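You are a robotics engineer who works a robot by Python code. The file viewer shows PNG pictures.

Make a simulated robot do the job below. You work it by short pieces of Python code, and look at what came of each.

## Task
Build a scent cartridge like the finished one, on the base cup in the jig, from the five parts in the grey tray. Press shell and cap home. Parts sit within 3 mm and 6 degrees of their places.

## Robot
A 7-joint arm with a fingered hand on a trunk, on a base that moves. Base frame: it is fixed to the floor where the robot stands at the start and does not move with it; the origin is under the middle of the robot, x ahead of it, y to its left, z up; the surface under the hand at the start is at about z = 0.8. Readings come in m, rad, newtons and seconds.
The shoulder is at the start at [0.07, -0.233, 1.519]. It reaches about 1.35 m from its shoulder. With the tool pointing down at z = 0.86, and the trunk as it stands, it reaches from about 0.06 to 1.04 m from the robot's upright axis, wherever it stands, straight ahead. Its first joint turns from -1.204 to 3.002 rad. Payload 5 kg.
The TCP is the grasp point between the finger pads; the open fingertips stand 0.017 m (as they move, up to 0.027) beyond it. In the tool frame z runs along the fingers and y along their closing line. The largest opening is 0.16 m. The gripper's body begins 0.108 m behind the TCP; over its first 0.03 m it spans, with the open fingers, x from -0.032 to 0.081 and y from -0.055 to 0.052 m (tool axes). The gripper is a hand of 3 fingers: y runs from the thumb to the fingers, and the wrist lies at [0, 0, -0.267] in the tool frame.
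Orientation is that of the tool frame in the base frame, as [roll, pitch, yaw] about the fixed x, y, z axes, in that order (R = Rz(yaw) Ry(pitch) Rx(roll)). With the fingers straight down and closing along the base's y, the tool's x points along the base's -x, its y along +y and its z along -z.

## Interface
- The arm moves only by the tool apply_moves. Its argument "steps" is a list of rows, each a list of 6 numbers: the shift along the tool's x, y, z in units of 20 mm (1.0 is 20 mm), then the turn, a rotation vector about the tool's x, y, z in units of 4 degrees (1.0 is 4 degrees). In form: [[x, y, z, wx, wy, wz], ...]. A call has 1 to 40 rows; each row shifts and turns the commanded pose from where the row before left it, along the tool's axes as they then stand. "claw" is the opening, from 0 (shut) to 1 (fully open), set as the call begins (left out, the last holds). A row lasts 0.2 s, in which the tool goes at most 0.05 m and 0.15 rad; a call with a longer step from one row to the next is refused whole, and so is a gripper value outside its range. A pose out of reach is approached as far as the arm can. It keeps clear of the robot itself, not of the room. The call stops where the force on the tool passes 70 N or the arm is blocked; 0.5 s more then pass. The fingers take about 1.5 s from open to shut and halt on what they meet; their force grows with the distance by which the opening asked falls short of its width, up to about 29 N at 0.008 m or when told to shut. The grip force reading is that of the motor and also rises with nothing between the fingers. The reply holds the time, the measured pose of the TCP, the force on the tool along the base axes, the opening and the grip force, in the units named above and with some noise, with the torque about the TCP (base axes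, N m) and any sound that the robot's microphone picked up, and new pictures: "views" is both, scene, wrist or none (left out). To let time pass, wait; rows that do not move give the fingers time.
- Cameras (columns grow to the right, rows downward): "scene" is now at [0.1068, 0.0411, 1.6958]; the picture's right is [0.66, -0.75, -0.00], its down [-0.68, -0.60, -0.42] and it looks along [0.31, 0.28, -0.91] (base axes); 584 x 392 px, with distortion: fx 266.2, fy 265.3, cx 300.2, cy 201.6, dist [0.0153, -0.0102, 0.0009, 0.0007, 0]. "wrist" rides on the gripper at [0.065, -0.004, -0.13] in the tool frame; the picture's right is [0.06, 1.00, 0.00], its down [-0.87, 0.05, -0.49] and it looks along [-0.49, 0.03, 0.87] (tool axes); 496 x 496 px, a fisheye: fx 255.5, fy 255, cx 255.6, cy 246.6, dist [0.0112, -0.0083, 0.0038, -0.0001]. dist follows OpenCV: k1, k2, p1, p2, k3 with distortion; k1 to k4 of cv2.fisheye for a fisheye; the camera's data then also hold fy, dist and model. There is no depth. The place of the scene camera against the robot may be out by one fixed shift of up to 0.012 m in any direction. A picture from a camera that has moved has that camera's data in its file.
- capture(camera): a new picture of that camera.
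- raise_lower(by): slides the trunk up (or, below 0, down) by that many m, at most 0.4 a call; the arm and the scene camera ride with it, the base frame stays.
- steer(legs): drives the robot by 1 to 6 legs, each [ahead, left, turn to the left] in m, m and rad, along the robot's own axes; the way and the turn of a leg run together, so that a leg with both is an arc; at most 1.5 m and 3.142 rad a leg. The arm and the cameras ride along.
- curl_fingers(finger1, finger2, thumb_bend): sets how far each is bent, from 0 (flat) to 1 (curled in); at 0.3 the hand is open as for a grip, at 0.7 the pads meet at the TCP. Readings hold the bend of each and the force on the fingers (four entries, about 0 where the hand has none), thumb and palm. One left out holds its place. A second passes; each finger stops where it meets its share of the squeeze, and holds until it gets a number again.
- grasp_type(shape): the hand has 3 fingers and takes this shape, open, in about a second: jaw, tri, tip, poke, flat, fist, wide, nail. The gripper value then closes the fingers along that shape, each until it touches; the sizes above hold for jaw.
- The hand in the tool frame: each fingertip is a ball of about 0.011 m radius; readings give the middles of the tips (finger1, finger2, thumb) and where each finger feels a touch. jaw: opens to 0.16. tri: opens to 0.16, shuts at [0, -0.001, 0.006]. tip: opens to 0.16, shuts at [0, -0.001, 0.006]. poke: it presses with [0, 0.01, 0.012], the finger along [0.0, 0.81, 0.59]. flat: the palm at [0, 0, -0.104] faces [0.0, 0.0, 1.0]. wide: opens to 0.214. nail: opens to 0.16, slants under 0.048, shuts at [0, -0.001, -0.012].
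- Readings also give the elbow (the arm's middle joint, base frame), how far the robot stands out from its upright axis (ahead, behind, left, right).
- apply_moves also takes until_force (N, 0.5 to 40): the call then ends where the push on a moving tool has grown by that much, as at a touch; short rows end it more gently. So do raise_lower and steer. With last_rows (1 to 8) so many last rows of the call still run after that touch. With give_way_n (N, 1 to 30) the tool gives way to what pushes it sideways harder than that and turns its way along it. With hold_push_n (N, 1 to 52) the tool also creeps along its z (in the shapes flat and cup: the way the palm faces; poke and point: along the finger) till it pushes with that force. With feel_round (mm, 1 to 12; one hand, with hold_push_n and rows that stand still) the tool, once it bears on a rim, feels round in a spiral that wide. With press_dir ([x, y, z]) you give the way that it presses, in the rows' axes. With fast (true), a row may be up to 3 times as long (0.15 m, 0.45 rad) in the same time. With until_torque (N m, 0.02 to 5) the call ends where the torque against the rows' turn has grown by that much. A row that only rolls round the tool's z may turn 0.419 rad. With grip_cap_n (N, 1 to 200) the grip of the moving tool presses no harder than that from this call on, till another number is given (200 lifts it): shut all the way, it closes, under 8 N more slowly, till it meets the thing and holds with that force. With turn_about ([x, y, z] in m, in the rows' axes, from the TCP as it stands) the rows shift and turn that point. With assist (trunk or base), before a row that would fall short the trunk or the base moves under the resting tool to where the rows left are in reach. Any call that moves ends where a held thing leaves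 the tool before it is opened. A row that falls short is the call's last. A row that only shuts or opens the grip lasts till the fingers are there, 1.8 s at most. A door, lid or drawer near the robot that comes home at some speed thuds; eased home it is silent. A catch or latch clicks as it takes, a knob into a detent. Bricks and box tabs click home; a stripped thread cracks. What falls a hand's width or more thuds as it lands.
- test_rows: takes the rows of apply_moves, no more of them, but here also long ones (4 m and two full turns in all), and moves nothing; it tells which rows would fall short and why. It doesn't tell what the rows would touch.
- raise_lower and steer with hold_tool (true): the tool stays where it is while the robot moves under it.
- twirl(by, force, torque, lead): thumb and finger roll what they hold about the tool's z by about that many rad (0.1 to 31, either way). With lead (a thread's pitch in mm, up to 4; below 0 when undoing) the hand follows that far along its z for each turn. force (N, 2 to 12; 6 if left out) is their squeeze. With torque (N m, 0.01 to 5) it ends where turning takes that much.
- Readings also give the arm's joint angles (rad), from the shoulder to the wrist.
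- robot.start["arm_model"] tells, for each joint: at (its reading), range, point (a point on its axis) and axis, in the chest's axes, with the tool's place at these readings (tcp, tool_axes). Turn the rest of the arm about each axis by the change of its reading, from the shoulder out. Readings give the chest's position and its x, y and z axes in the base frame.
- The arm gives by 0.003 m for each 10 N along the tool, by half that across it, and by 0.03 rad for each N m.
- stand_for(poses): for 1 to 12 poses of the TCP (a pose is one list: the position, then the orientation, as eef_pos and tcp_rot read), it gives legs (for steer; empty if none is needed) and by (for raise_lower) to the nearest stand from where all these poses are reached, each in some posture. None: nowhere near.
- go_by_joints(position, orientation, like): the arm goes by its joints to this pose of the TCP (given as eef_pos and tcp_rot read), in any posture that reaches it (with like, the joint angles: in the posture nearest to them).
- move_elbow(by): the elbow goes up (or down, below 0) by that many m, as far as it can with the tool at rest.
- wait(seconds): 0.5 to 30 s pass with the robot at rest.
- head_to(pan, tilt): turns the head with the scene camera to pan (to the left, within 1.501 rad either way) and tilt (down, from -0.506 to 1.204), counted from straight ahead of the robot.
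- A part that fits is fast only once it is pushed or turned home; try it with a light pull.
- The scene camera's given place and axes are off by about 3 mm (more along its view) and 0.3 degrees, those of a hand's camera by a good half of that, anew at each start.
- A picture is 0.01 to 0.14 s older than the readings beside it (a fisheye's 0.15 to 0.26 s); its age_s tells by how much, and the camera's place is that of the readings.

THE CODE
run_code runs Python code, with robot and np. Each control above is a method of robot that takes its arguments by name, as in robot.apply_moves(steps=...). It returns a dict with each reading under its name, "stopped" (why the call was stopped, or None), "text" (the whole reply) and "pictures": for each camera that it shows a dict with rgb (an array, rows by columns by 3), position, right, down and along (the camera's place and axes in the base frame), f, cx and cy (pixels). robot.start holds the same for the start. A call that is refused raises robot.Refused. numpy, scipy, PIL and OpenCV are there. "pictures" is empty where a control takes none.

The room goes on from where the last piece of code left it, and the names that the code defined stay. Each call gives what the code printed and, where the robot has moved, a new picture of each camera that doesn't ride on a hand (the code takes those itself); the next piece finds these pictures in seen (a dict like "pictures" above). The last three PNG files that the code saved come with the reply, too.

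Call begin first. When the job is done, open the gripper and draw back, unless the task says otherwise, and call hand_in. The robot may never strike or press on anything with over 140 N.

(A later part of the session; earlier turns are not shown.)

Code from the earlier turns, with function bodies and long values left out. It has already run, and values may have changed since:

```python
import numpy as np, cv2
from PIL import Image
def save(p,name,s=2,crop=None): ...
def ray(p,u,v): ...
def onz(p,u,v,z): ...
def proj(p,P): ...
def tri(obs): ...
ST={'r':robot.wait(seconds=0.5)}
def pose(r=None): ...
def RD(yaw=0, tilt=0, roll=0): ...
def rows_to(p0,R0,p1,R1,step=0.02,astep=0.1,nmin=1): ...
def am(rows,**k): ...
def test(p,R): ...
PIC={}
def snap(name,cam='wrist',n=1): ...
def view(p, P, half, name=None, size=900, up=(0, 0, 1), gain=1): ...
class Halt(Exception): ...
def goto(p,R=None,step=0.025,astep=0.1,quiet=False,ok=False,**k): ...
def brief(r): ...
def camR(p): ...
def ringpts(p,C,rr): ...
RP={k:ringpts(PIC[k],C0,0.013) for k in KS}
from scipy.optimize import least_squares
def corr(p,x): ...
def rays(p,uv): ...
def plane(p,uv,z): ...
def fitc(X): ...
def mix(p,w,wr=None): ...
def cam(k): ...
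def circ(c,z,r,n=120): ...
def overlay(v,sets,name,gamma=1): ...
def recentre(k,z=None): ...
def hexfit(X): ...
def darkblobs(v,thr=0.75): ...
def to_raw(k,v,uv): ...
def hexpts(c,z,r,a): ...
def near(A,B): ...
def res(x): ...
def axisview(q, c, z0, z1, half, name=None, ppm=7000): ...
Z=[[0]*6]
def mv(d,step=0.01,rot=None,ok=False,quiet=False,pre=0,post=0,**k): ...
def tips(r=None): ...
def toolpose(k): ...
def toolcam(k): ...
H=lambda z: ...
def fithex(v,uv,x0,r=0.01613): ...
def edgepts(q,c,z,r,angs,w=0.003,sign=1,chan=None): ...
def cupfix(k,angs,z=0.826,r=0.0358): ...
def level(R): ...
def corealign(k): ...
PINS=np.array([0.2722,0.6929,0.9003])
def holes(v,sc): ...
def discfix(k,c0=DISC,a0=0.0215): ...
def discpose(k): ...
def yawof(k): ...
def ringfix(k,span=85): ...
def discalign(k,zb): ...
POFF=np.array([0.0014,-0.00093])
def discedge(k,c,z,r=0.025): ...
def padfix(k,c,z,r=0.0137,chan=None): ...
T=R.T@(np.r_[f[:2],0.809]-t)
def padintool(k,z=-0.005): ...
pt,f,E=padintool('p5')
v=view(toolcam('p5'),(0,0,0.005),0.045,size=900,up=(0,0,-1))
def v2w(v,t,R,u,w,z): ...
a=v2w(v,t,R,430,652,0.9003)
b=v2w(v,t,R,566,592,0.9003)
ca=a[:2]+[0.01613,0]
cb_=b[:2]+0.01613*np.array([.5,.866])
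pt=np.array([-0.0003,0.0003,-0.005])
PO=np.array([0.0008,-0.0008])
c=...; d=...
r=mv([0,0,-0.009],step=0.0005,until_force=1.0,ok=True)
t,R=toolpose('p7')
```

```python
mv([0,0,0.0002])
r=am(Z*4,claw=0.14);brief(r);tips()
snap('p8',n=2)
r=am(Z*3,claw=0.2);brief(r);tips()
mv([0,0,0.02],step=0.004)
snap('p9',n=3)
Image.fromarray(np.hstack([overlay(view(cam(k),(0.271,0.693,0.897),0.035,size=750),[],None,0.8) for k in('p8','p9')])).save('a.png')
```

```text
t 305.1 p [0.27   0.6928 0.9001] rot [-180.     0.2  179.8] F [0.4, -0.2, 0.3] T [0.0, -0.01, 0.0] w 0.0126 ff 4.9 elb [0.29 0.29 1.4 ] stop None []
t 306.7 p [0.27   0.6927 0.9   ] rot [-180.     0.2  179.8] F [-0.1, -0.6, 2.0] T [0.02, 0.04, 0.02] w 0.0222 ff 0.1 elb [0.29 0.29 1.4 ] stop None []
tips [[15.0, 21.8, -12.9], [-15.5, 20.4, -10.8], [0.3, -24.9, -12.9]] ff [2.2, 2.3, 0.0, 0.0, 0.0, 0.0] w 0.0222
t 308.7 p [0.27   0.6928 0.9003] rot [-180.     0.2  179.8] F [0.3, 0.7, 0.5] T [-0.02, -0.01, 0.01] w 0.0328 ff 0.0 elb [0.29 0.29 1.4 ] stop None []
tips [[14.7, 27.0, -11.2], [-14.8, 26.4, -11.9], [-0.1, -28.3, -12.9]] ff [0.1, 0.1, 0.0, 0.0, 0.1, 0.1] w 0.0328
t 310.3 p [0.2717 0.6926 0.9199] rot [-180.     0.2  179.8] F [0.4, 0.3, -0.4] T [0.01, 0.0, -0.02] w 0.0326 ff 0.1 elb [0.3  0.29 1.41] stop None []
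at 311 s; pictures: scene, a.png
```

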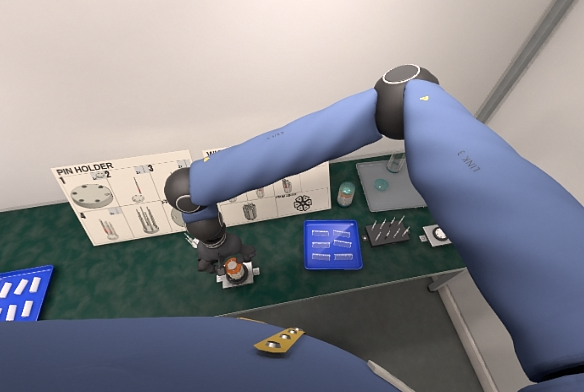

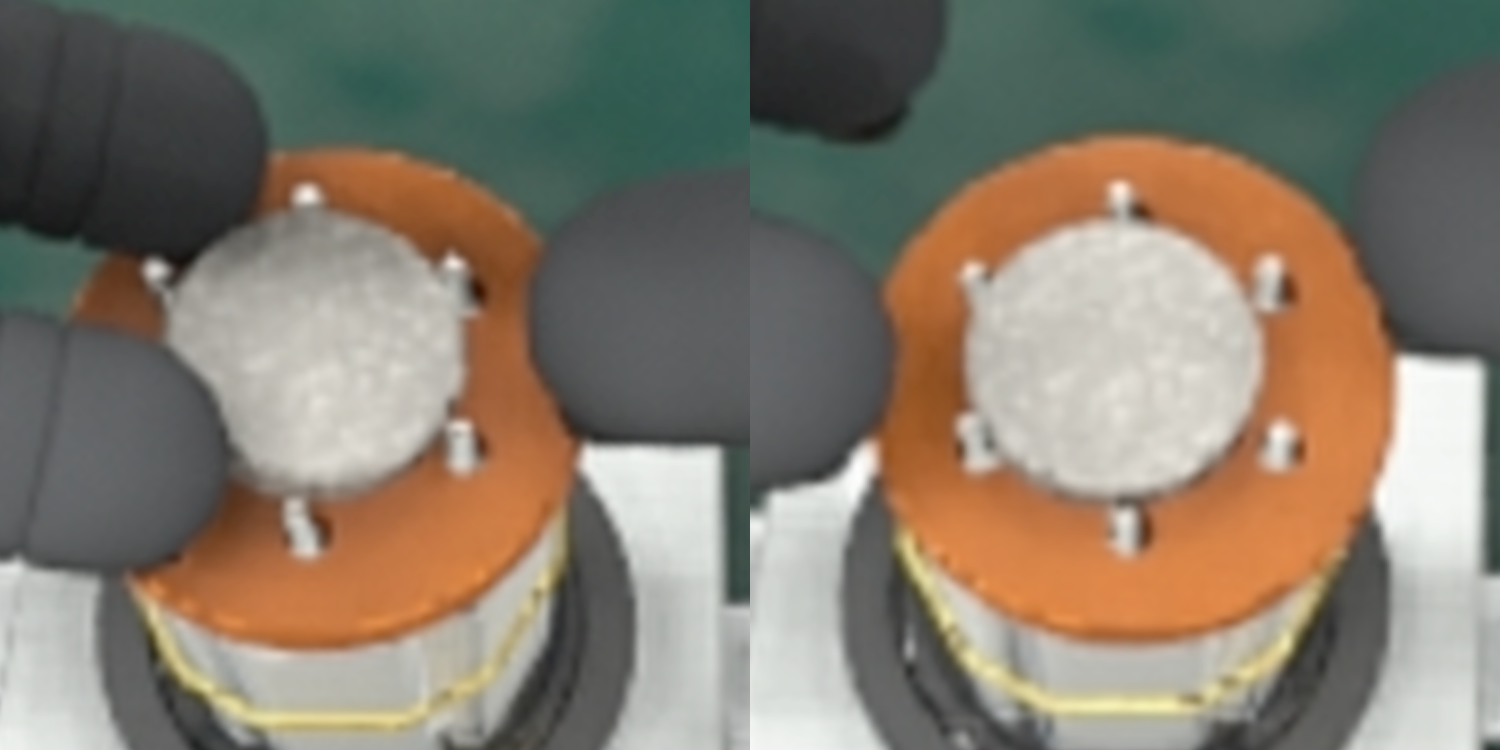

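```python
mv([0,0,0.02],step=0.008)
ST['r']=robot.grasp_type(shape='jaw');am(Z*2,claw=1.0)
goto((0.272,0.693,0.935),RD(-45));snap('q1',n=3)
goto((0.272,0.693,0.935),RD(60));snap('q2',n=3)
print(test((0.29,0.72,0.94),RD(55,55)))
goto((0.29,0.72,0.94),RD(55,55));snap('q3',n=3)
ims=[]
for k in ('p9','q1','q2'):
    c=ringfix(k);e=discedge(k,PINS,0.896);pf=padfix(k,PINS,0.900,chan=lambda im:im[...,2]);print(k,yawof(k),c[0],e,(e[0][:2]-c[0])*1000,'pad',(pf[:2]-c[0])*1000,pf[2])
view(cam('q3'),np.r_[PINS[:2],0.865],0.06,'a.png')
Image.fromarray(np.hstack([view(cam(k),np.r_[PINS[:2],0.88],0.045,size=600)['rgb'] for k in ('q1','q2')])).save('b.png')
```

```text
t 311.9 p [0.2716 0.6922 0.9374] rot [-180.     0.2  179.8] F [-0.4, 0.0, -0.4] T [0.05, 0.0, -0.01] w 0.0326 ff 0.2 elb [0.3  0.29 1.42] stop None []
t 315.4 p [0.2709 0.6934 0.9366] rot [179.9   0.3 134.8] F [-0.1, 0.1, -0.3] T [0.01, 0.02, 0.0] w 0.1601 ff 0.1 elb [0.29 0.29 1.41] stop None []
t 320.0 p [0.273  0.6938 0.9345] rot [ 179.6   -0.1 -120.2] F [0.2, -0.5, 1.0] T [0.01, 0.01, -0.01] w 0.1601 ff 0.1 elb [0.3  0.29 1.43] stop None []
every row is in reach
fingertips at the last pose, as now bent (base frame): [[0.213, 0.768, 0.924], [0.223, 0.782, 0.949], [0.367, 0.67, 0.938]]
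t 323.5 p [0.2885 0.7179 0.9411] rot [ 179.9   55.2 -124.8] F [-0.4, -0.4, 0.2] T [0.0, 0.0, 0.02] w 0.1601 ff 0.1 elb [0.12 0.04 1.24] stop None []
p9 -0.19152355383651712 [0.2707 0.6942] (array([0.2715, 0.6925, 0.0254]), 90) [ 0.7867 -1.6793] pad [ 1.1286 -0.0116] 0.01370090393180277
q1 -45.13601994028218 [0.2709 0.6947] (array([0.2716, 0.6925, 0.0255]), 90) [ 0.6864 -2.1325] pad [ 0.8104 -1.159 ] 0.013637638990916594
q2 59.67623881291038 [0.2718 0.6936] (array([0.2722, 0.6922, 0.0253]), 90) [ 0.4367 -1.4245] pad [0.034 1.066] 0.01351188889412396
at 324 s; pictures: scene, a.png, b.png
```

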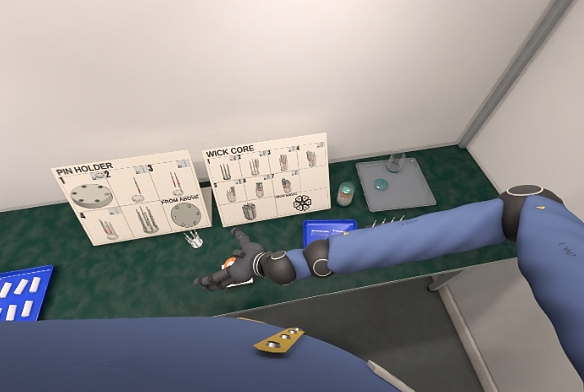

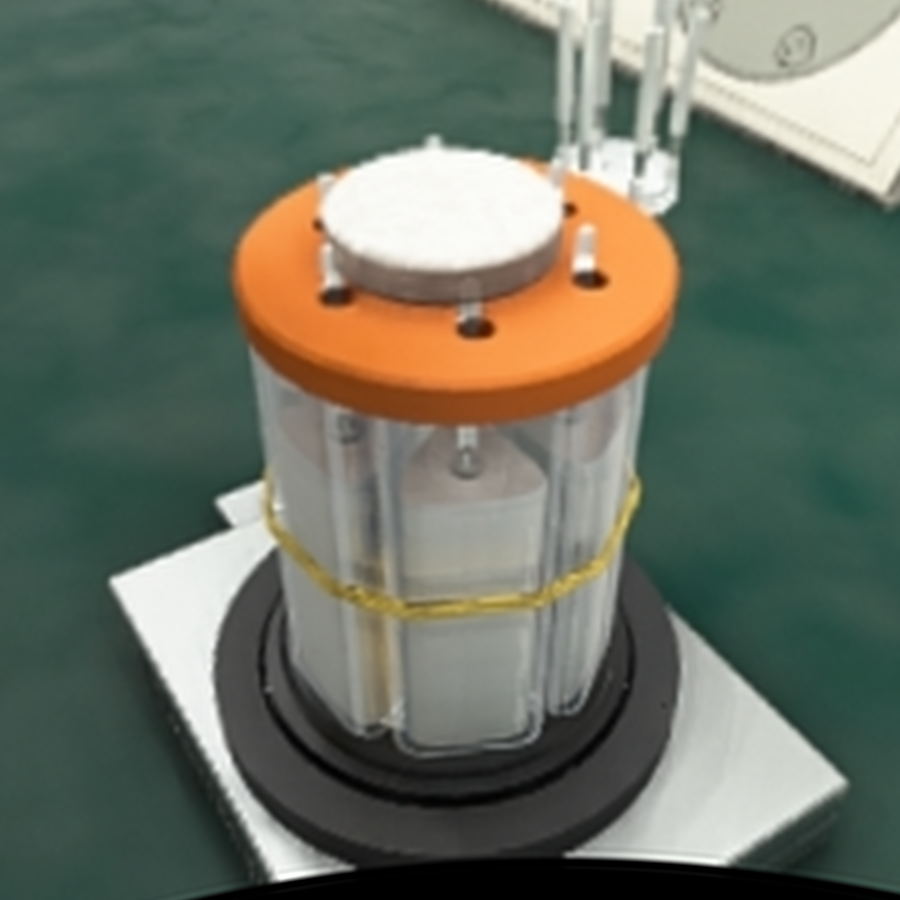

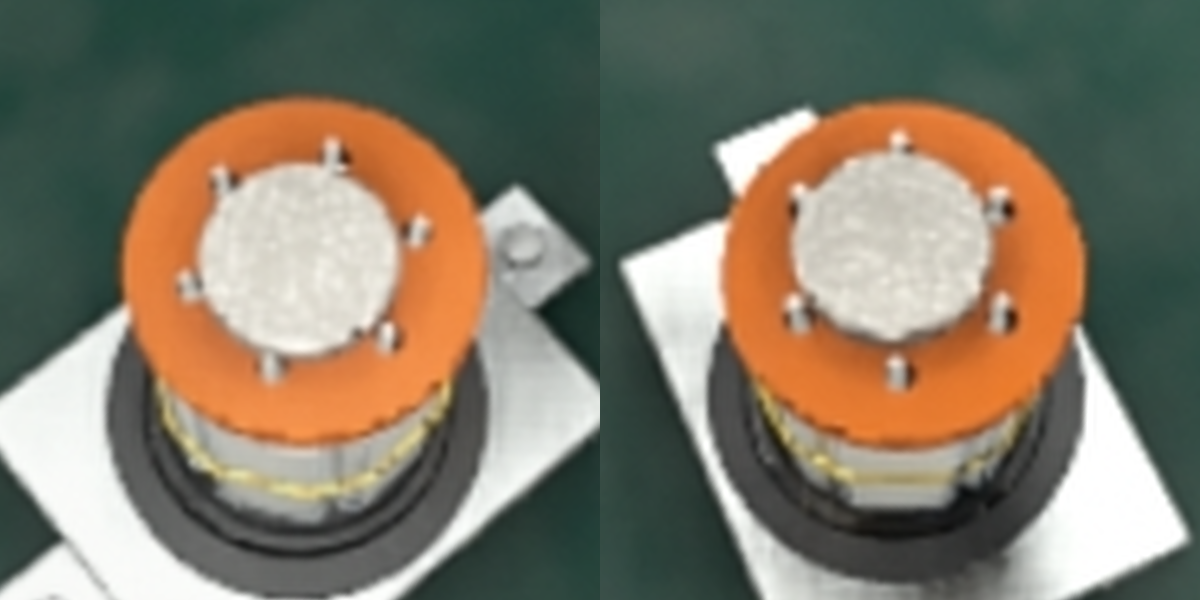

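```python
goto((0.28,0.69,0.99),RD(20,10))
goto((0.31,0.35,1.0),RD(0,0))
goto((0.42,0.05,0.99),RD(0,0))
am(Z*3,claw=0.5)
S=np.array([0.607,-0.0055])
goto((0.56,-0.005,0.95),RD(0,0))
r=goto((S[0],S[1],0.92),RD(0,0),step=0.012);print(r['joint angles'])
snap('s1',n=4)
ims=[]
for k in ('s1','c2'):
    v=view(cam(k),(S[0],S[1],0.86),0.05,size=800)
    ims.append(overlay(v,[circ(S,0.805,0.028,60),circ(S,0.813,0.028,60),circ(S,0.887,0.028,60),circ(S,0.887,0.026,60)],None))
Image.fromarray(np.hstack(ims)).save('a.png');save(PIC['s1'],'b.png')
```

```text
t 326.6 p [0.2791 0.6915 0.9885] rot [ 179.9    9.8 -160. ] F [-0.3, 0.0, -0.3] T [-0.02, 0.01, 0.01] w 0.1601 ff 0.0 elb [0.3  0.27 1.45] stop None []
t 330.1 p [0.3111 0.3496 1.0009] rot [-180.     0.3  179.9] F [0.4, -0.4, -0.2] T [-0.04, 0.03, 0.02] w 0.1601 ff 0.1 elb [ 0.17 -0.01  1.52] stop None []
t 333.7 p [0.4212 0.0509 0.991 ] rot [180.   -0.1 180. ] F [0.2, 0.7, -0.9] T [0.0, 0.01, 0.0] w 0.1601 ff 0.1 elb [ 0.07 -0.1   1.54] stop None []
t 338.7 p [ 0.56   -0.0039  0.9514] rot [179.7  -0.3 180. ] F [0.3, -0.1, 0.4] T [-0.03, 0.0, 0.03] w 0.0801 ff 0.1 elb [ 0.17 -0.02  1.5 ] stop None []
t 340.3 p [ 0.6081 -0.0064  0.9195] rot [-179.7    0.1 -180. ] F [0.6, 0.3, 0.6] T [-0.01, -0.02, 0.04] w 0.0801 ff 0.0 elb [0.21 0.04 1.46] stop None []
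[1.47, 0.051, -2.129, 0.766, -1.086, 0.307, 0.218]
at 341 s; pictures: scene, a.png, b.png
```

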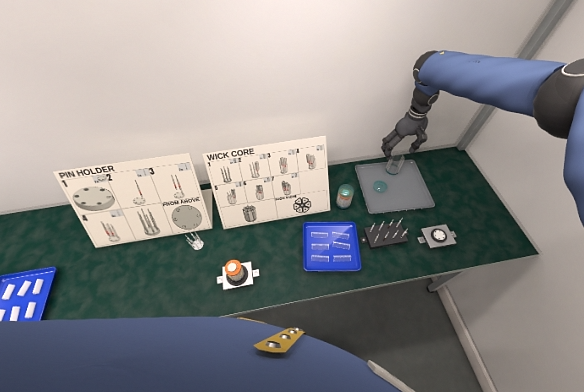

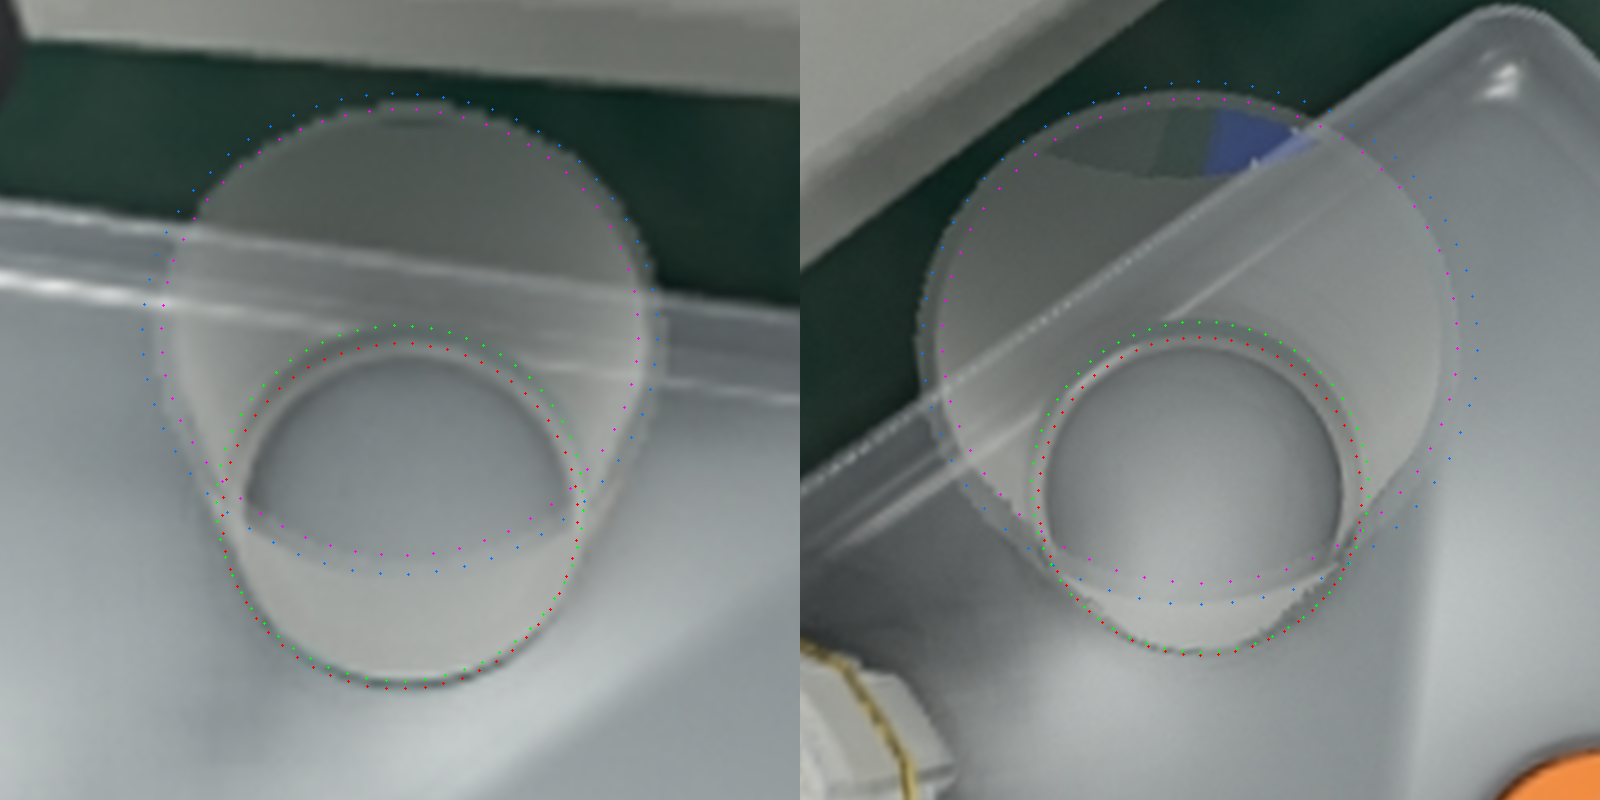

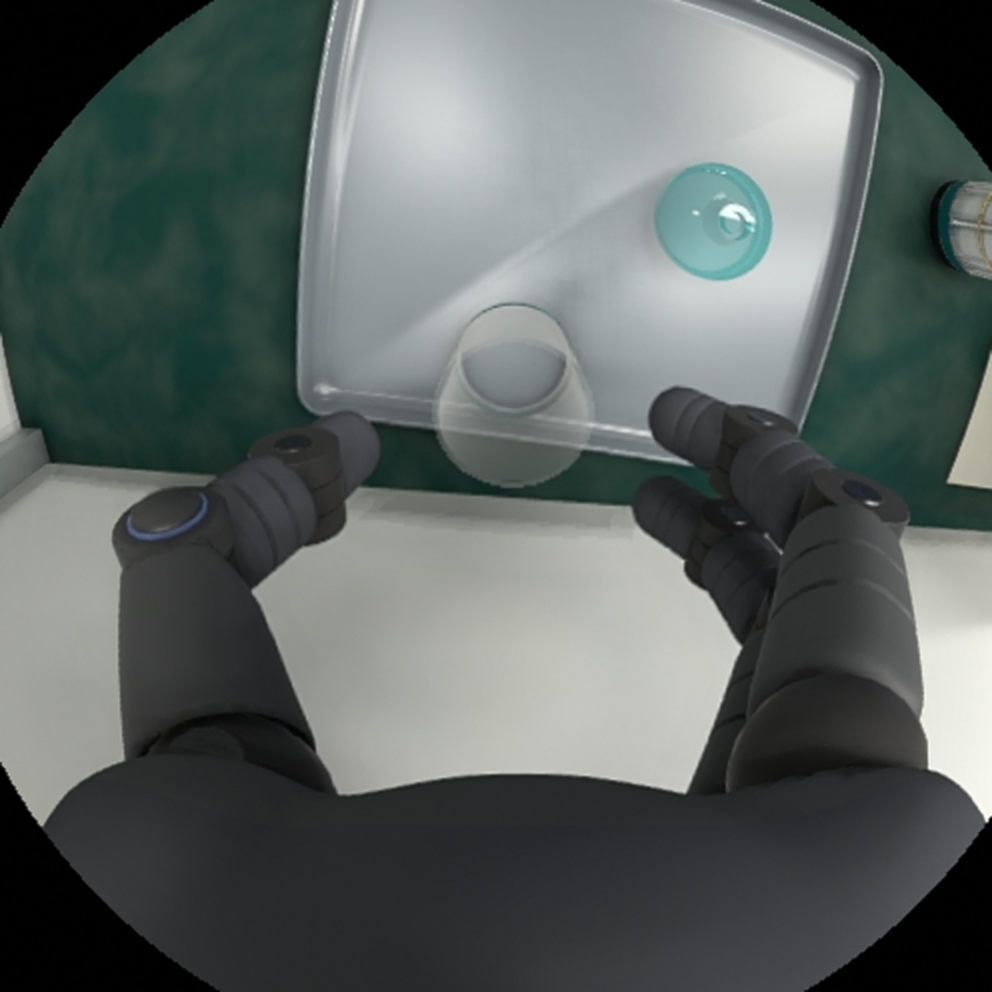

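```python
t,R=toolpose('s1');Sx=np.array([0.6067,-0.0062]);d=np.r_[Sx,0.868]-(t+R@[0,0.0009,0]);print(d,level(R))
mv(d,step=0.005,until_force=3)
snap('s2',n=4)
r=am(Z*6,claw=0.0,grip_cap_n=14);brief(r);tips();print(r.get('touch'))
snap('s3',n=4)
mv([0,0,0.03],step=0.005);snap('s4',n=4);tips()
t,R=toolpose('s2');print(t,level(R))
ims=[]
for k in ('s2','s4'):
    v=view(toolcam(k),(0,0,0.01),0.05,size=800,up=(0,0,-1));c=[0,0.0009]
    ims.append(overlay(v,[circ(c,t[2]-0.805,0.0277,60),circ(c,t[2]-0.805,0.0257,60),circ(c,t[2]-0.886,0.0277,60),circ(c,t[2]-0.886,0.026,60)],None))
Image.fromarray(np.hstack(ims)).save('a.png')
```

```text
[-0.0017 -0.0006 -0.0515] [0.4094 0.181  0.    ]
t 344.1 p [ 0.6065 -0.0063  0.8681] rot [-179.6    0.2 -180. ] F [1.0, -0.1, -0.7] T [0.02, 0.02, -0.01] w 0.0801 ff 0.0 elb [0.21 0.07 1.42] stop None []
t 347.0 p [ 0.6059 -0.0078  0.8672] rot [-179.7    0.1  180. ] F [0.9, -0.2, 0.0] T [0.0, -0.06, -0.07] w 0.0488 ff 14.5 elb [0.21 0.07 1.42] stop None []
tips [[15.3, 34.3, 6.0], [-15.0, 35.3, 5.5], [0.4, -36.3, 4.0]] ff [6.0, 6.0, 0.0, 0.0, 12.2, 0.1] w 0.0488
[[0.0112, 0.0263, 0.0058], [-0.0122, 0.028, 0.0057], [-0.0002, -0.027, 0.0041]]
t 349.4 p [ 0.6047 -0.0069  0.8977] rot [-179.7    0.1 -179.9] F [-0.8, 0.6, -0.9] T [-0.01, -0.02, 0.03] w 0.0488 ff 13.7 elb [0.21 0.05 1.44] stop None []
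tips [[15.3, 34.3, 6.0], [-15.0, 35.3, 5.5], [0.4, -36.3, 4.0]] ff [6.1, 6.0, 0.1, 0.0, 12.1, 0.0] w 0.0488
[ 0.6063 -0.0064  0.8683] [0.3945 0.1278 0.    ]
at 350 s; pictures: scene, a.png
```

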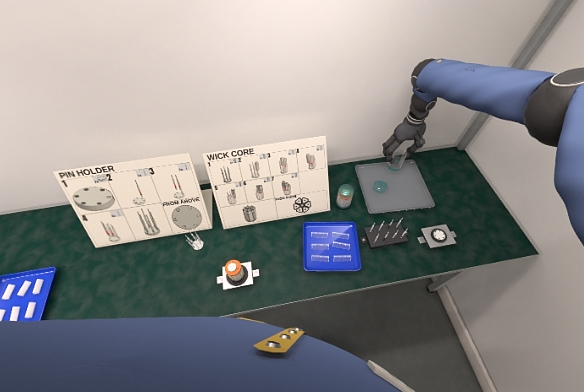

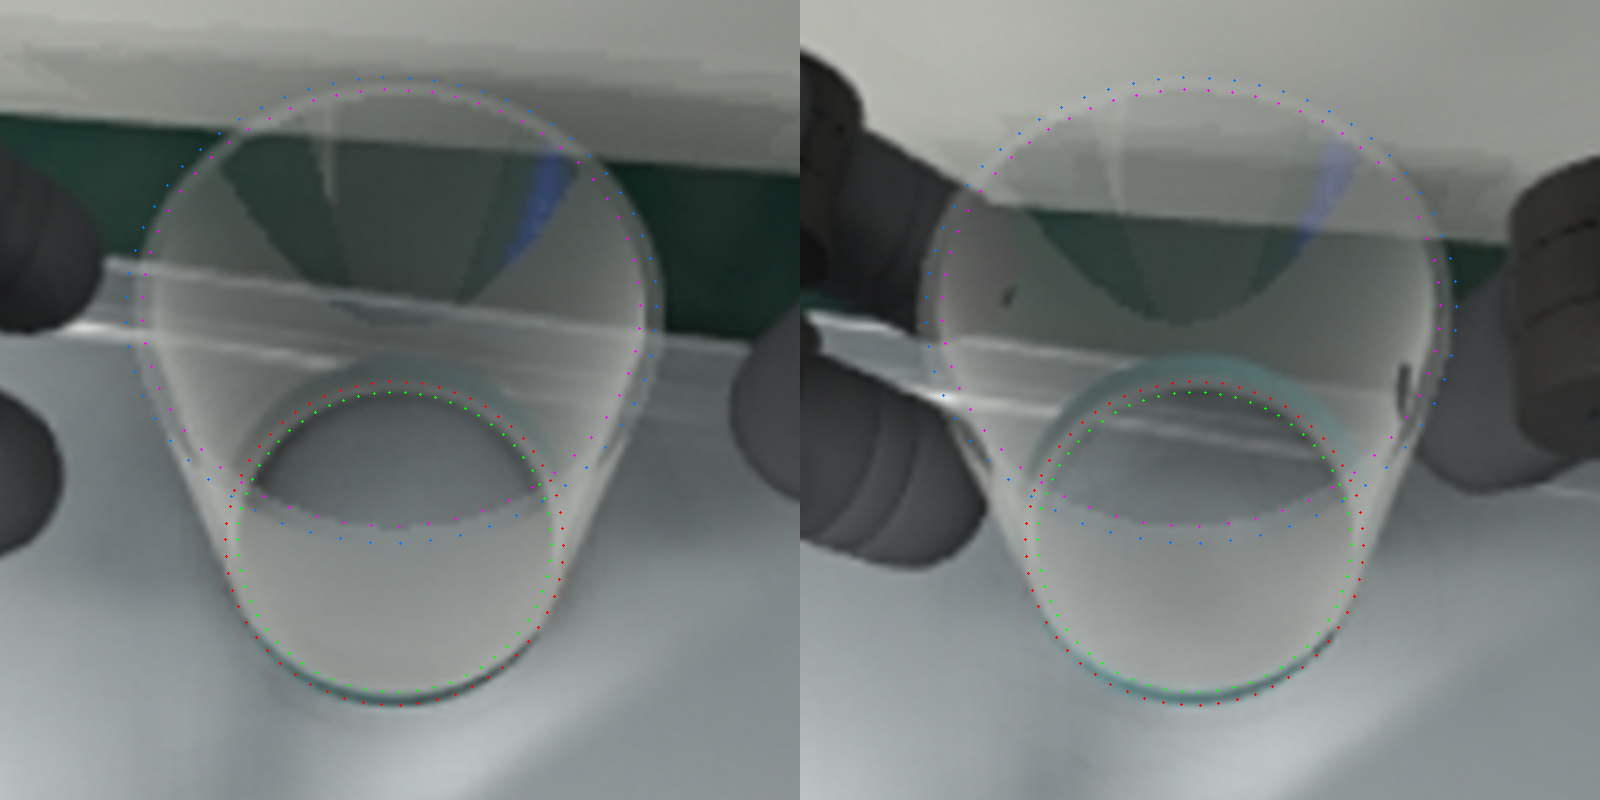

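```python
mv([-0.03,0,0.13],step=0.015)
goto((0.34,0.08,1.03),RD(0),step=0.02)
goto((0.29,0.45,1.03),RD(0),step=0.02)
r=goto((0.2718,0.691,1.02),RD(0),step=0.02);tips();print(r['joint angles'])
r=goto((0.2718,0.691,0.98),RD(0),step=0.008,until_force=2)
snap('s5',n=4);save(PIC['s5'],'b.png')
sb=np.array([0,0.00135,0.0633]);stp=np.array([0.0001,0.0014,-0.0177])
def shellov(k,name,cz=0.02,half=0.05):
    v=view(toolcam(k),(0,0,cz),half,size=1000,up=(0,0,-1))
    return overlay(v,[circ(sb,sb[2],0.0277,60),circ(sb,sb[2],0.0257,60),circ(stp,stp[2],0.0277,60),circ(stp,stp[2],0.026,60)],name)
shellov('s5','a.png');
```

```text
t 352.8 p [ 0.5743 -0.0075  1.0317] rot [-179.6    0.1  179.9] F [-0.2, 0.8, -0.6] T [-0.03, 0.01, 0.0] w 0.0488 ff 14.2 elb [ 0.16 -0.02  1.53] stop None []
t 356.0 p [0.3408 0.079  1.0271] rot [ 180.     0.2 -179.6] F [-0.8, -1.4, -0.3] T [-0.01, 0.0, 0.01] w 0.0475 ff 14.4 elb [ 0.01 -0.14  1.55] stop None []
t 360.9 p [0.291  0.4503 1.0282] rot [-180.     0.1  179.9] F [-0.4, 0.5, -0.9] T [-0.02, -0.03, -0.01] w 0.0477 ff 14.3 elb [0.22 0.06 1.53] stop None []
t 364.6 p [0.274  0.6904 1.0217] rot [-180.     0.1  179.9] F [0.5, 0.0, -0.8] T [0.01, 0.01, 0.0] w 0.0477 ff 13.5 elb [0.31 0.29 1.51] stop None []
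tips [[15.3, 34.3, 6.0], [-15.0, 35.3, 5.5], [0.1, -35.6, 4.5]] ff [7.2, 6.7, 0.0, 0.0, 13.3, 0.0] w 0.0477
[1.607, -0.414, -1.85, 1.923, -1.286, -0.073, 1.721]
t 366.8 p [0.2698 0.6917 0.9807] rot [-180.     0.1  179.9] F [0.7, -0.2, -0.4] T [0.03, -0.01, 0.01] w 0.0477 ff 14.1 elb [0.31 0.29 1.46] stop None []
at 367 s; pictures: scene, b.png, a.png
```

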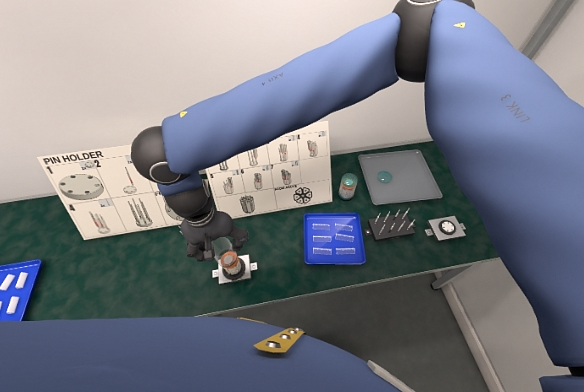

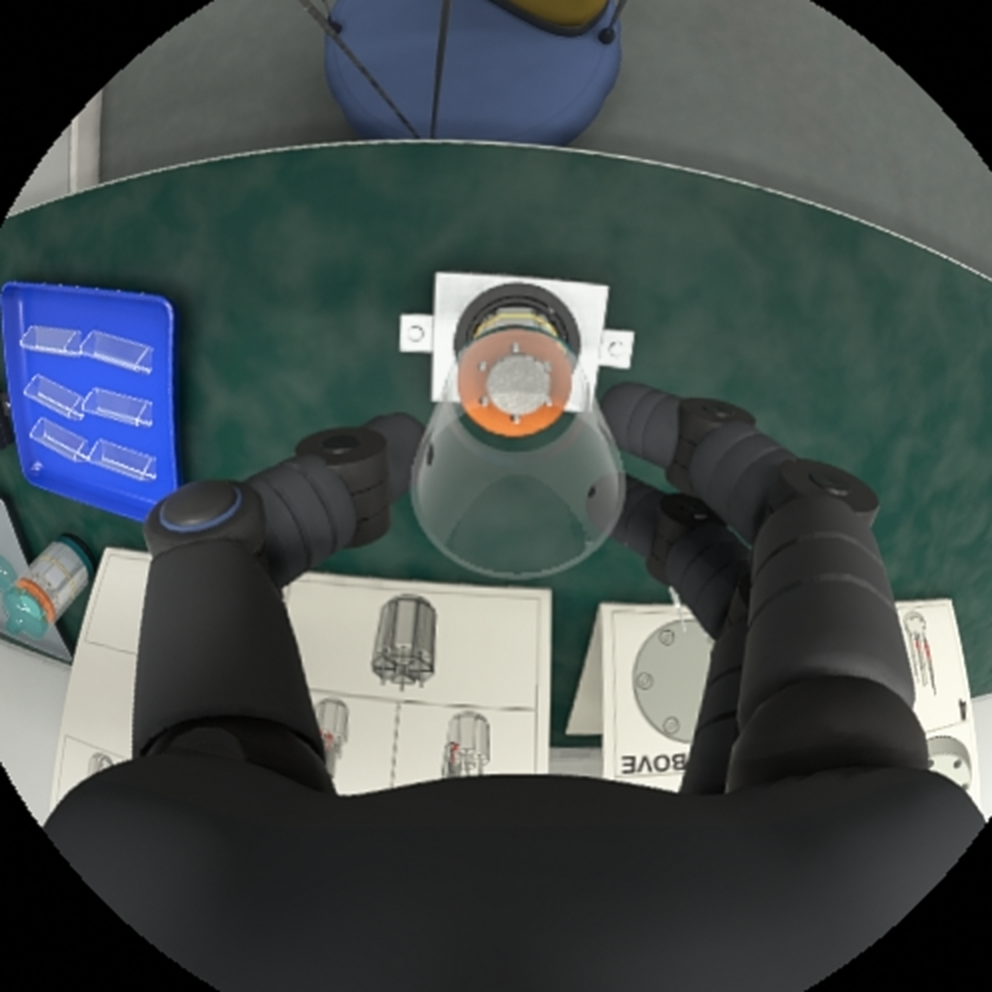

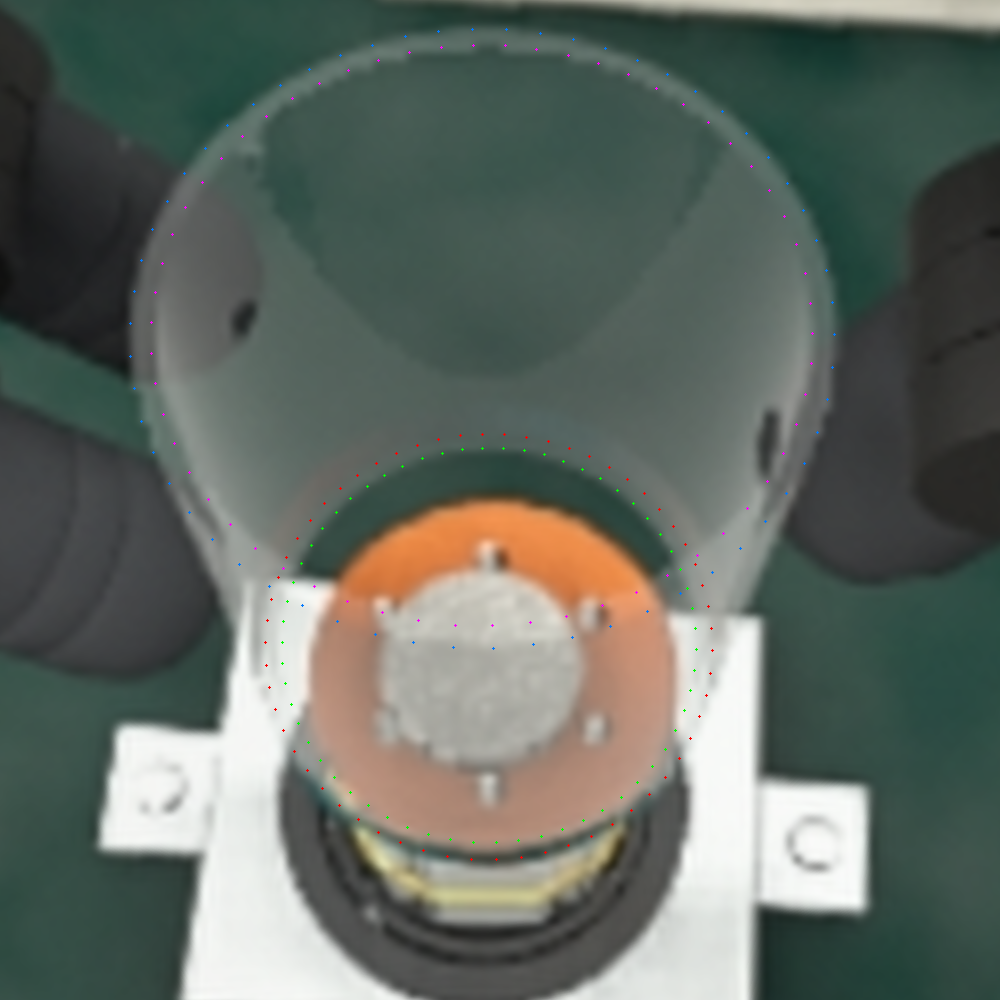

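```python
def discc(k,c=(0.2718,0.6923),z=0.896,r=0.0251,span=110):
    q=cam(k);E=edgepts(q,c,z,r,yawof(k)+np.arange(-span,span+1,4),w=0.0035,sign=-1,chan=lambda im:im[...,0]-im[...,1]);E=E[E[:,3]>0.4]
    s=least_squares(lambda c:np.hypot(E[:,0]-c[0],E[:,1]-c[1])-r,c,loss='soft_l1',f_scale=2e-4,x_scale=1e-3)
    return s.x,fitc(E),len(E)
for k in ('p9','q1','q2','s5'): e=discc(k);print(k,e,(e[0]-ringfix(k)[0])*1000)
def shellalign(k,zb):
    t,R=toolpose(k);e=discc(k);b=t+R@sb;d=np.r_[e[0],zb]-b;print('disc',e,'ring',ringfix(k,70)[0],'bottom',b,'d',d*1000,level(R));return d
d=shellalign('s5',0.903)
mv(d,step=0.003,until_force=1.5)
for i in range(3):
    snap('s6',n=3);d=shellalign('s6',0.901)
    if np.hypot(*d[:2])<0.0003:break
    mv([d[0]*.9,d[1]*.9,0],post=1)
shellov('s6','a.png',0.055,0.04);
```

```text
p9 (array([0.272 , 0.6925]), array([0.2726, 0.6924, 0.0246]), 56) [ 1.3201 -1.708 ]
q1 (array([0.272 , 0.6921]), array([0.2718, 0.6923, 0.0254]), 56) [ 1.1482 -2.5875]
q2 (array([0.2724, 0.6925]), array([0.2724, 0.6924, 0.0252]), 56) [ 0.6289 -1.1533]
s5 (array([0.2722, 0.692 ]), array([0.2721, 0.692 , 0.0252]), 56) [ 1.7307 -1.7602]
disc (array([0.2722, 0.692 ]), array([0.2721, 0.692 , 0.0252]), 56) ring [0.2705 0.6937] bottom [0.2699 0.6923 0.9172] d [  2.2634  -0.2915 -14.184 ] [-0.0011  0.1346  0.    ]
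t 368.8 p [0.2725 0.6901 0.9654] rot [-180.     0.   179.9] F [0.7, 0.4, -0.1] T [-0.01, 0.03, 0.0] w 0.0477 ff 14.0 elb [0.3  0.29 1.45] stop None []
disc (array([0.2726, 0.6916]), array([0.2726, 0.6916, 0.0251]), 56) ring [0.2712 0.6932] bottom [0.272  0.6918 0.9022] d [ 0.5787 -0.1412 -1.2328] [0.0247 0.1399 0.    ]
t 369.8 p [0.2722 0.6906 0.9653] rot [-180.     0.1  179.9] F [-0.3, 0.0, -0.5] T [-0.02, -0.03, -0.04] w 0.0477 ff 13.6 elb [0.3  0.29 1.45] stop None []
disc (array([0.2725, 0.6916]), array([0.2724, 0.6916, 0.0252]), 56) ring [0.2711 0.6933] bottom [0.272  0.6917 0.9023] d [ 0.4562 -0.1249 -1.2688] [0.0243 0.1407 0.    ]
t 371.0 p [0.273  0.6904 0.9651] rot [-180.     0.1  179.9] F [-0.3, 0.0, -0.4] T [0.02, -0.04, -0.01] w 0.0477 ff 14.2 elb [0.3  0.29 1.45] stop None []
disc (array([0.2724, 0.6921]), array([0.2722, 0.6921, 0.0253]), 56) ring [0.271  0.6938] bottom [0.2726 0.6921 0.9022] d [-0.2199 -0.0142 -1.2094] [-0.0262  0.1068  0.    ]
at 372 s; pictures: scene, a.png
```

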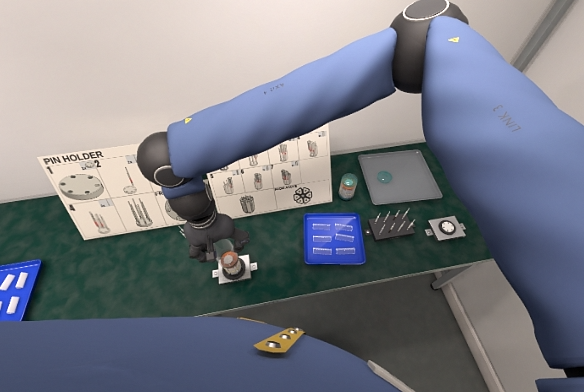

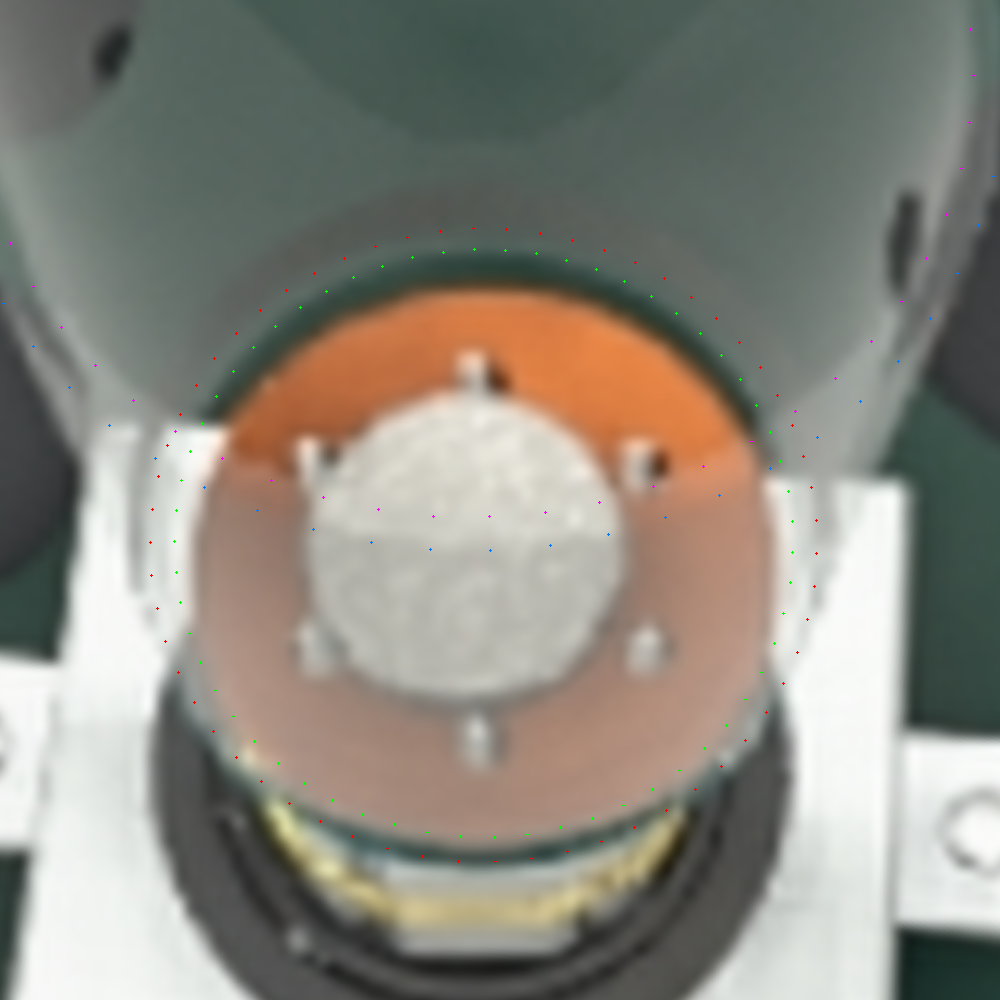

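```python
r=mv([0,0,-0.016],step=0.0006,until_force=1.5,ok=True)
snap('s7',n=3);d=shellalign('s7',0.886);print(ST['r']['mean force'])
shellov('s7','a.png',0.04,0.045);
```

```text
t 377.3 p [0.2727 0.6899 0.9496] rot [-180.     0.1  179.9] F [0.0, -1.2, -0.1] T [-0.03, 0.0, 0.02] w 0.0476 ff 14.0 elb [0.31 0.29 1.44] stop None []
disc (array([0.2726, 0.6921]), array([0.2725, 0.6921, 0.0252]), 56) ring [0.2711 0.6937] bottom [0.2728 0.6913 0.8859] d [-0.2469  0.7448  0.0967] [-0.0321  0.1098  0.    ]
[0.04, -0.07, -0.39]
at 378 s; pictures: scene, a.png
```

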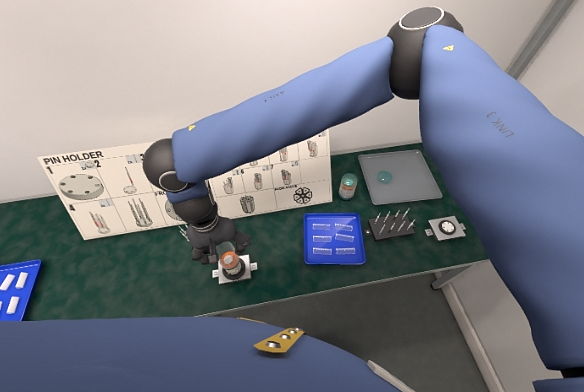

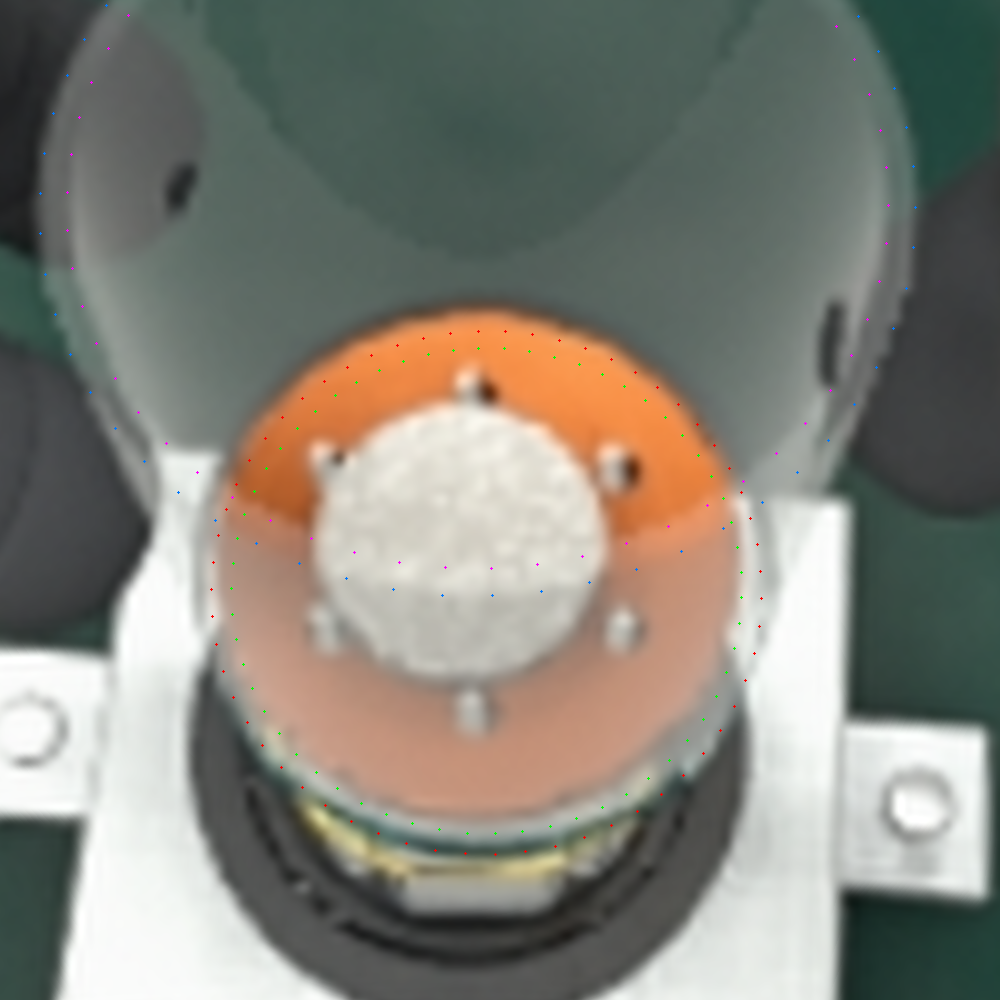

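```python
B=[]
for k in ('k2','k6','k1'):
    c=fitc(plane(cam(k),RP[k],0.8228));B.append(c[:2]-ringfix(k,70)[0]);print(k,B[-1]*1000)
RB=np.mean(B[:2],0)
def shellcup(k,zb):
    t,R=toolpose(k);c=ringfix(k,70)[0]+RB;b=t+R@sb;d=np.r_[c,zb]-b;print('cup',c,'disc-cup',(discc(k)[0]-c)*1000,'bottom',b,'d',d*1000,level(R),ST['r']['mean force']);return d
d=shellcup('s7',0.865)
r=mv([d[0]*.6,d[1]*.6,d[2]],step=0.001,until_force=2.5,ok=True)
snap('s8',n=3);d=shellcup('s8',0.836)
if not r['stopped']:
    r=mv(d,step=0.001,until_force=2.5,ok=True)
    snap('s9',n=3);d=shellcup('s9',0.834);shellov('s9','a.png',0.03,0.05)
else: shellov('s8','a.png',0.03,0.05)
```

```text
k2 [0.3643 0.0377]
k6 [1.2958 0.2264]
k1 [0.7409 0.0959]
cup [0.2719 0.6938] disc-cup [ 0.648  -1.7749] bottom [0.2728 0.6913 0.8859] d [ -0.8949   2.5196 -20.9033] [-0.0321  0.1098  0.    ] [0.04, -0.07, -0.39]
t 382.3 p [0.2715 0.6921 0.9292] rot [-180.     0.1  179.9] F [0.1, 0.5, 0.7] T [-0.01, -0.05, 0.02] w 0.0476 ff 14.2 elb [0.3  0.29 1.41] stop None []
cup [0.2705 0.694 ] disc-cup [ 0.0979 -0.6017] bottom [0.2718 0.6939 0.8654] d [ -1.2646   0.1591 -29.3937] [0.0124 0.1354 0.    ] [0.25, 0.0, -0.24]
t 389.2 p [0.2717 0.694  0.8976] rot [ 179.9   -0.1 -179.9] F [0.7, -0.1, -0.5] T [-0.01, -0.02, 0.02] w 0.0476 ff 14.2 elb [0.3  0.29 1.39] stop None []
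cup [0.2712 0.6943] disc-cup [0.0397 0.6068] bottom [0.2717 0.6953 0.835 ] d [-0.5311 -1.0115 -1.0182] [-0.0832 -0.0342 -0.    ] [0.09, -0.06, -0.2]
at 390 s; pictures: scene, a.png
```

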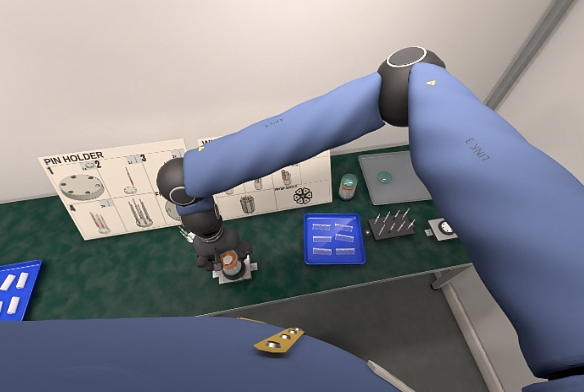

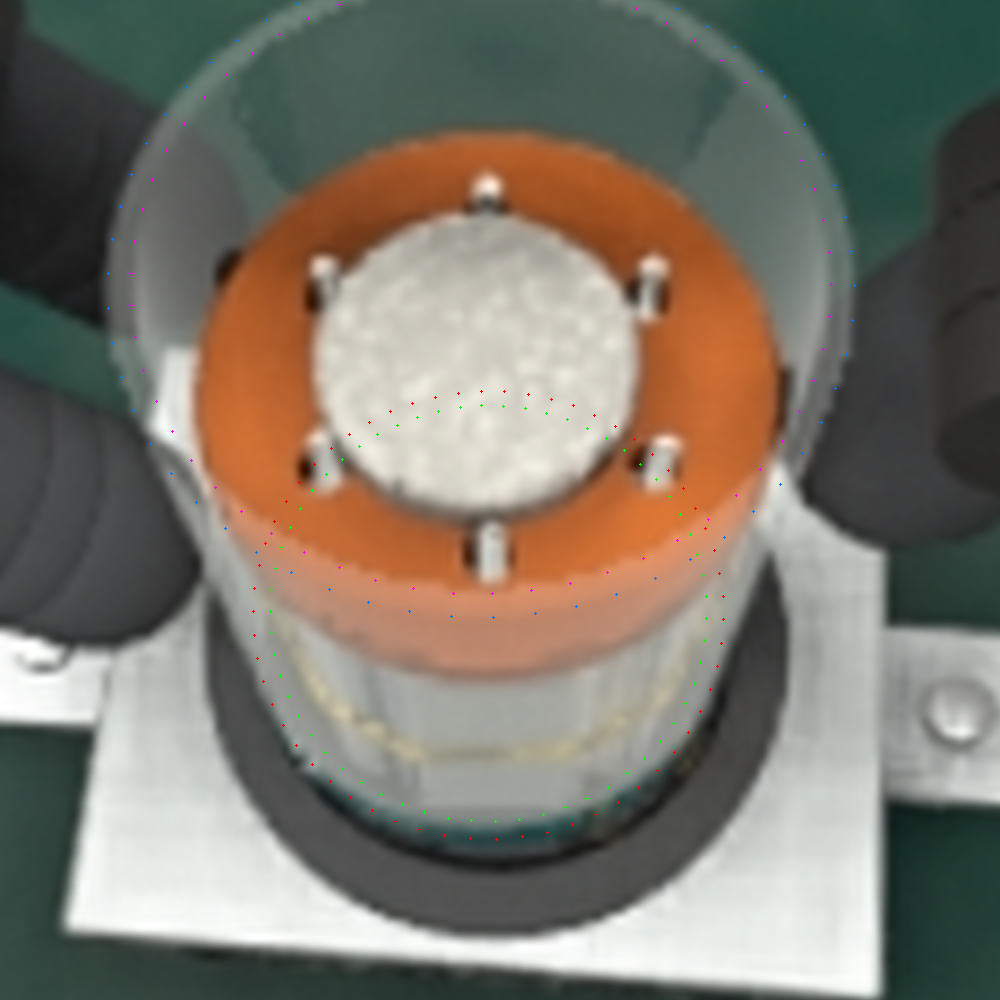

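```python
mv([-0.0002,-0.0009,0],post=1)
snap('s10',n=3);d=shellcup('s10',0.834)
if np.hypot(*d[:2])>0.0005:
    mv([d[0]*.7,d[1]*.7,0],post=1);snap('s10',n=3);d=shellcup('s10',0.834)
r=mv([0,0,-0.012],step=0.0005,until_force=3,ok=True)
snap('s11',n=3);d=shellcup('s11',0.826);shellov('s11','a.png',0.03,0.05);print(ST['r']['text'])
```

```text
t 390.2 p [0.2722 0.6932 0.8987] rot [ 179.9   -0.1 -180. ] F [0.2, 0.6, -0.5] T [0.02, 0.0, -0.03] w 0.0476 ff 13.8 elb [0.3  0.29 1.39] stop None []
cup [0.2718 0.6947] disc-cup [0.3027 0.5431] bottom [0.2721 0.6947 0.8353] d [-0.3795 -0.0325 -1.274 ] [-0.094  -0.0475 -0.    ] [-0.24, 0.32, -0.31]
t 395.8 p [0.2726 0.6921 0.8895] rot [ 180.    -0.1 -179.9] F [0.1, -0.3, 0.5] T [-0.06, 0.03, 0.0] w 0.048 ff 14.2 elb [0.3  0.29 1.38] stop stopped in row 23: the force on the tool changed by as much as was asked; the commanded pose now lies on the row's line, as far along as the tool got []
cup [0.2716 0.694 ] disc-cup [ 0.8832 -0.4464] bottom [0.272  0.6933 0.826 ] d [-0.446   0.6522 -0.0388] [-0.0565 -0.0776 -0.    ] [-0.6, 0.07, 0.41]
time_s: 396.3
eef_pos: [0.2726, 0.6921, 0.8895]
tcp_rot: [3.141, -0.001, -3.14]
force: [-0.4, -0.3, 1.4]
mean force: [-0.6, 0.07, 0.41]
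ft_torque: [-0.02, 0.01, 0.01]
width: 0.048
finger_force: 14.3
shape: jaw
bend: [0.58, 0.58, 0.58]
finger forces: [7.0, 7.4, 0.0, 0.0, 13.7, 0.1]
fingertips: [[0.0153, 0.0343, 0.006], [-0.015, 0.0353, 0.0055], [0.0002, -0.0346, 0.0052]]
touch: [[0.0116, 0.0267, 0.0057], [-0.0123, 0.0281, 0.0051], [0.0001, -0.0257, 0.0052]]
joint angles: [1.417, -0.414, -1.976, 1.813, -1.271, -0.218, 1.62]
elbow: [0.2964, 0.2898, 1.3799]
trunk travel left (down, up): [-0.861, 0.079]
robot x, y, heading: [-0.1798, 0.5884, -0.602]
stands out: [0.653, 0.28, 0.425, 0.324]
chest position: [-0.1734, 0.5866, 1.4701]
chest axes: [[0.8231, -0.5679, -0.0036], [0.5679, 0.8231, -0.0004], [0.0032, -0.0017, 1.0]]
head pan, tilt: [0.4, 0.998]
stops so far: 3
at 396 s; pictures: scene, a.png
```

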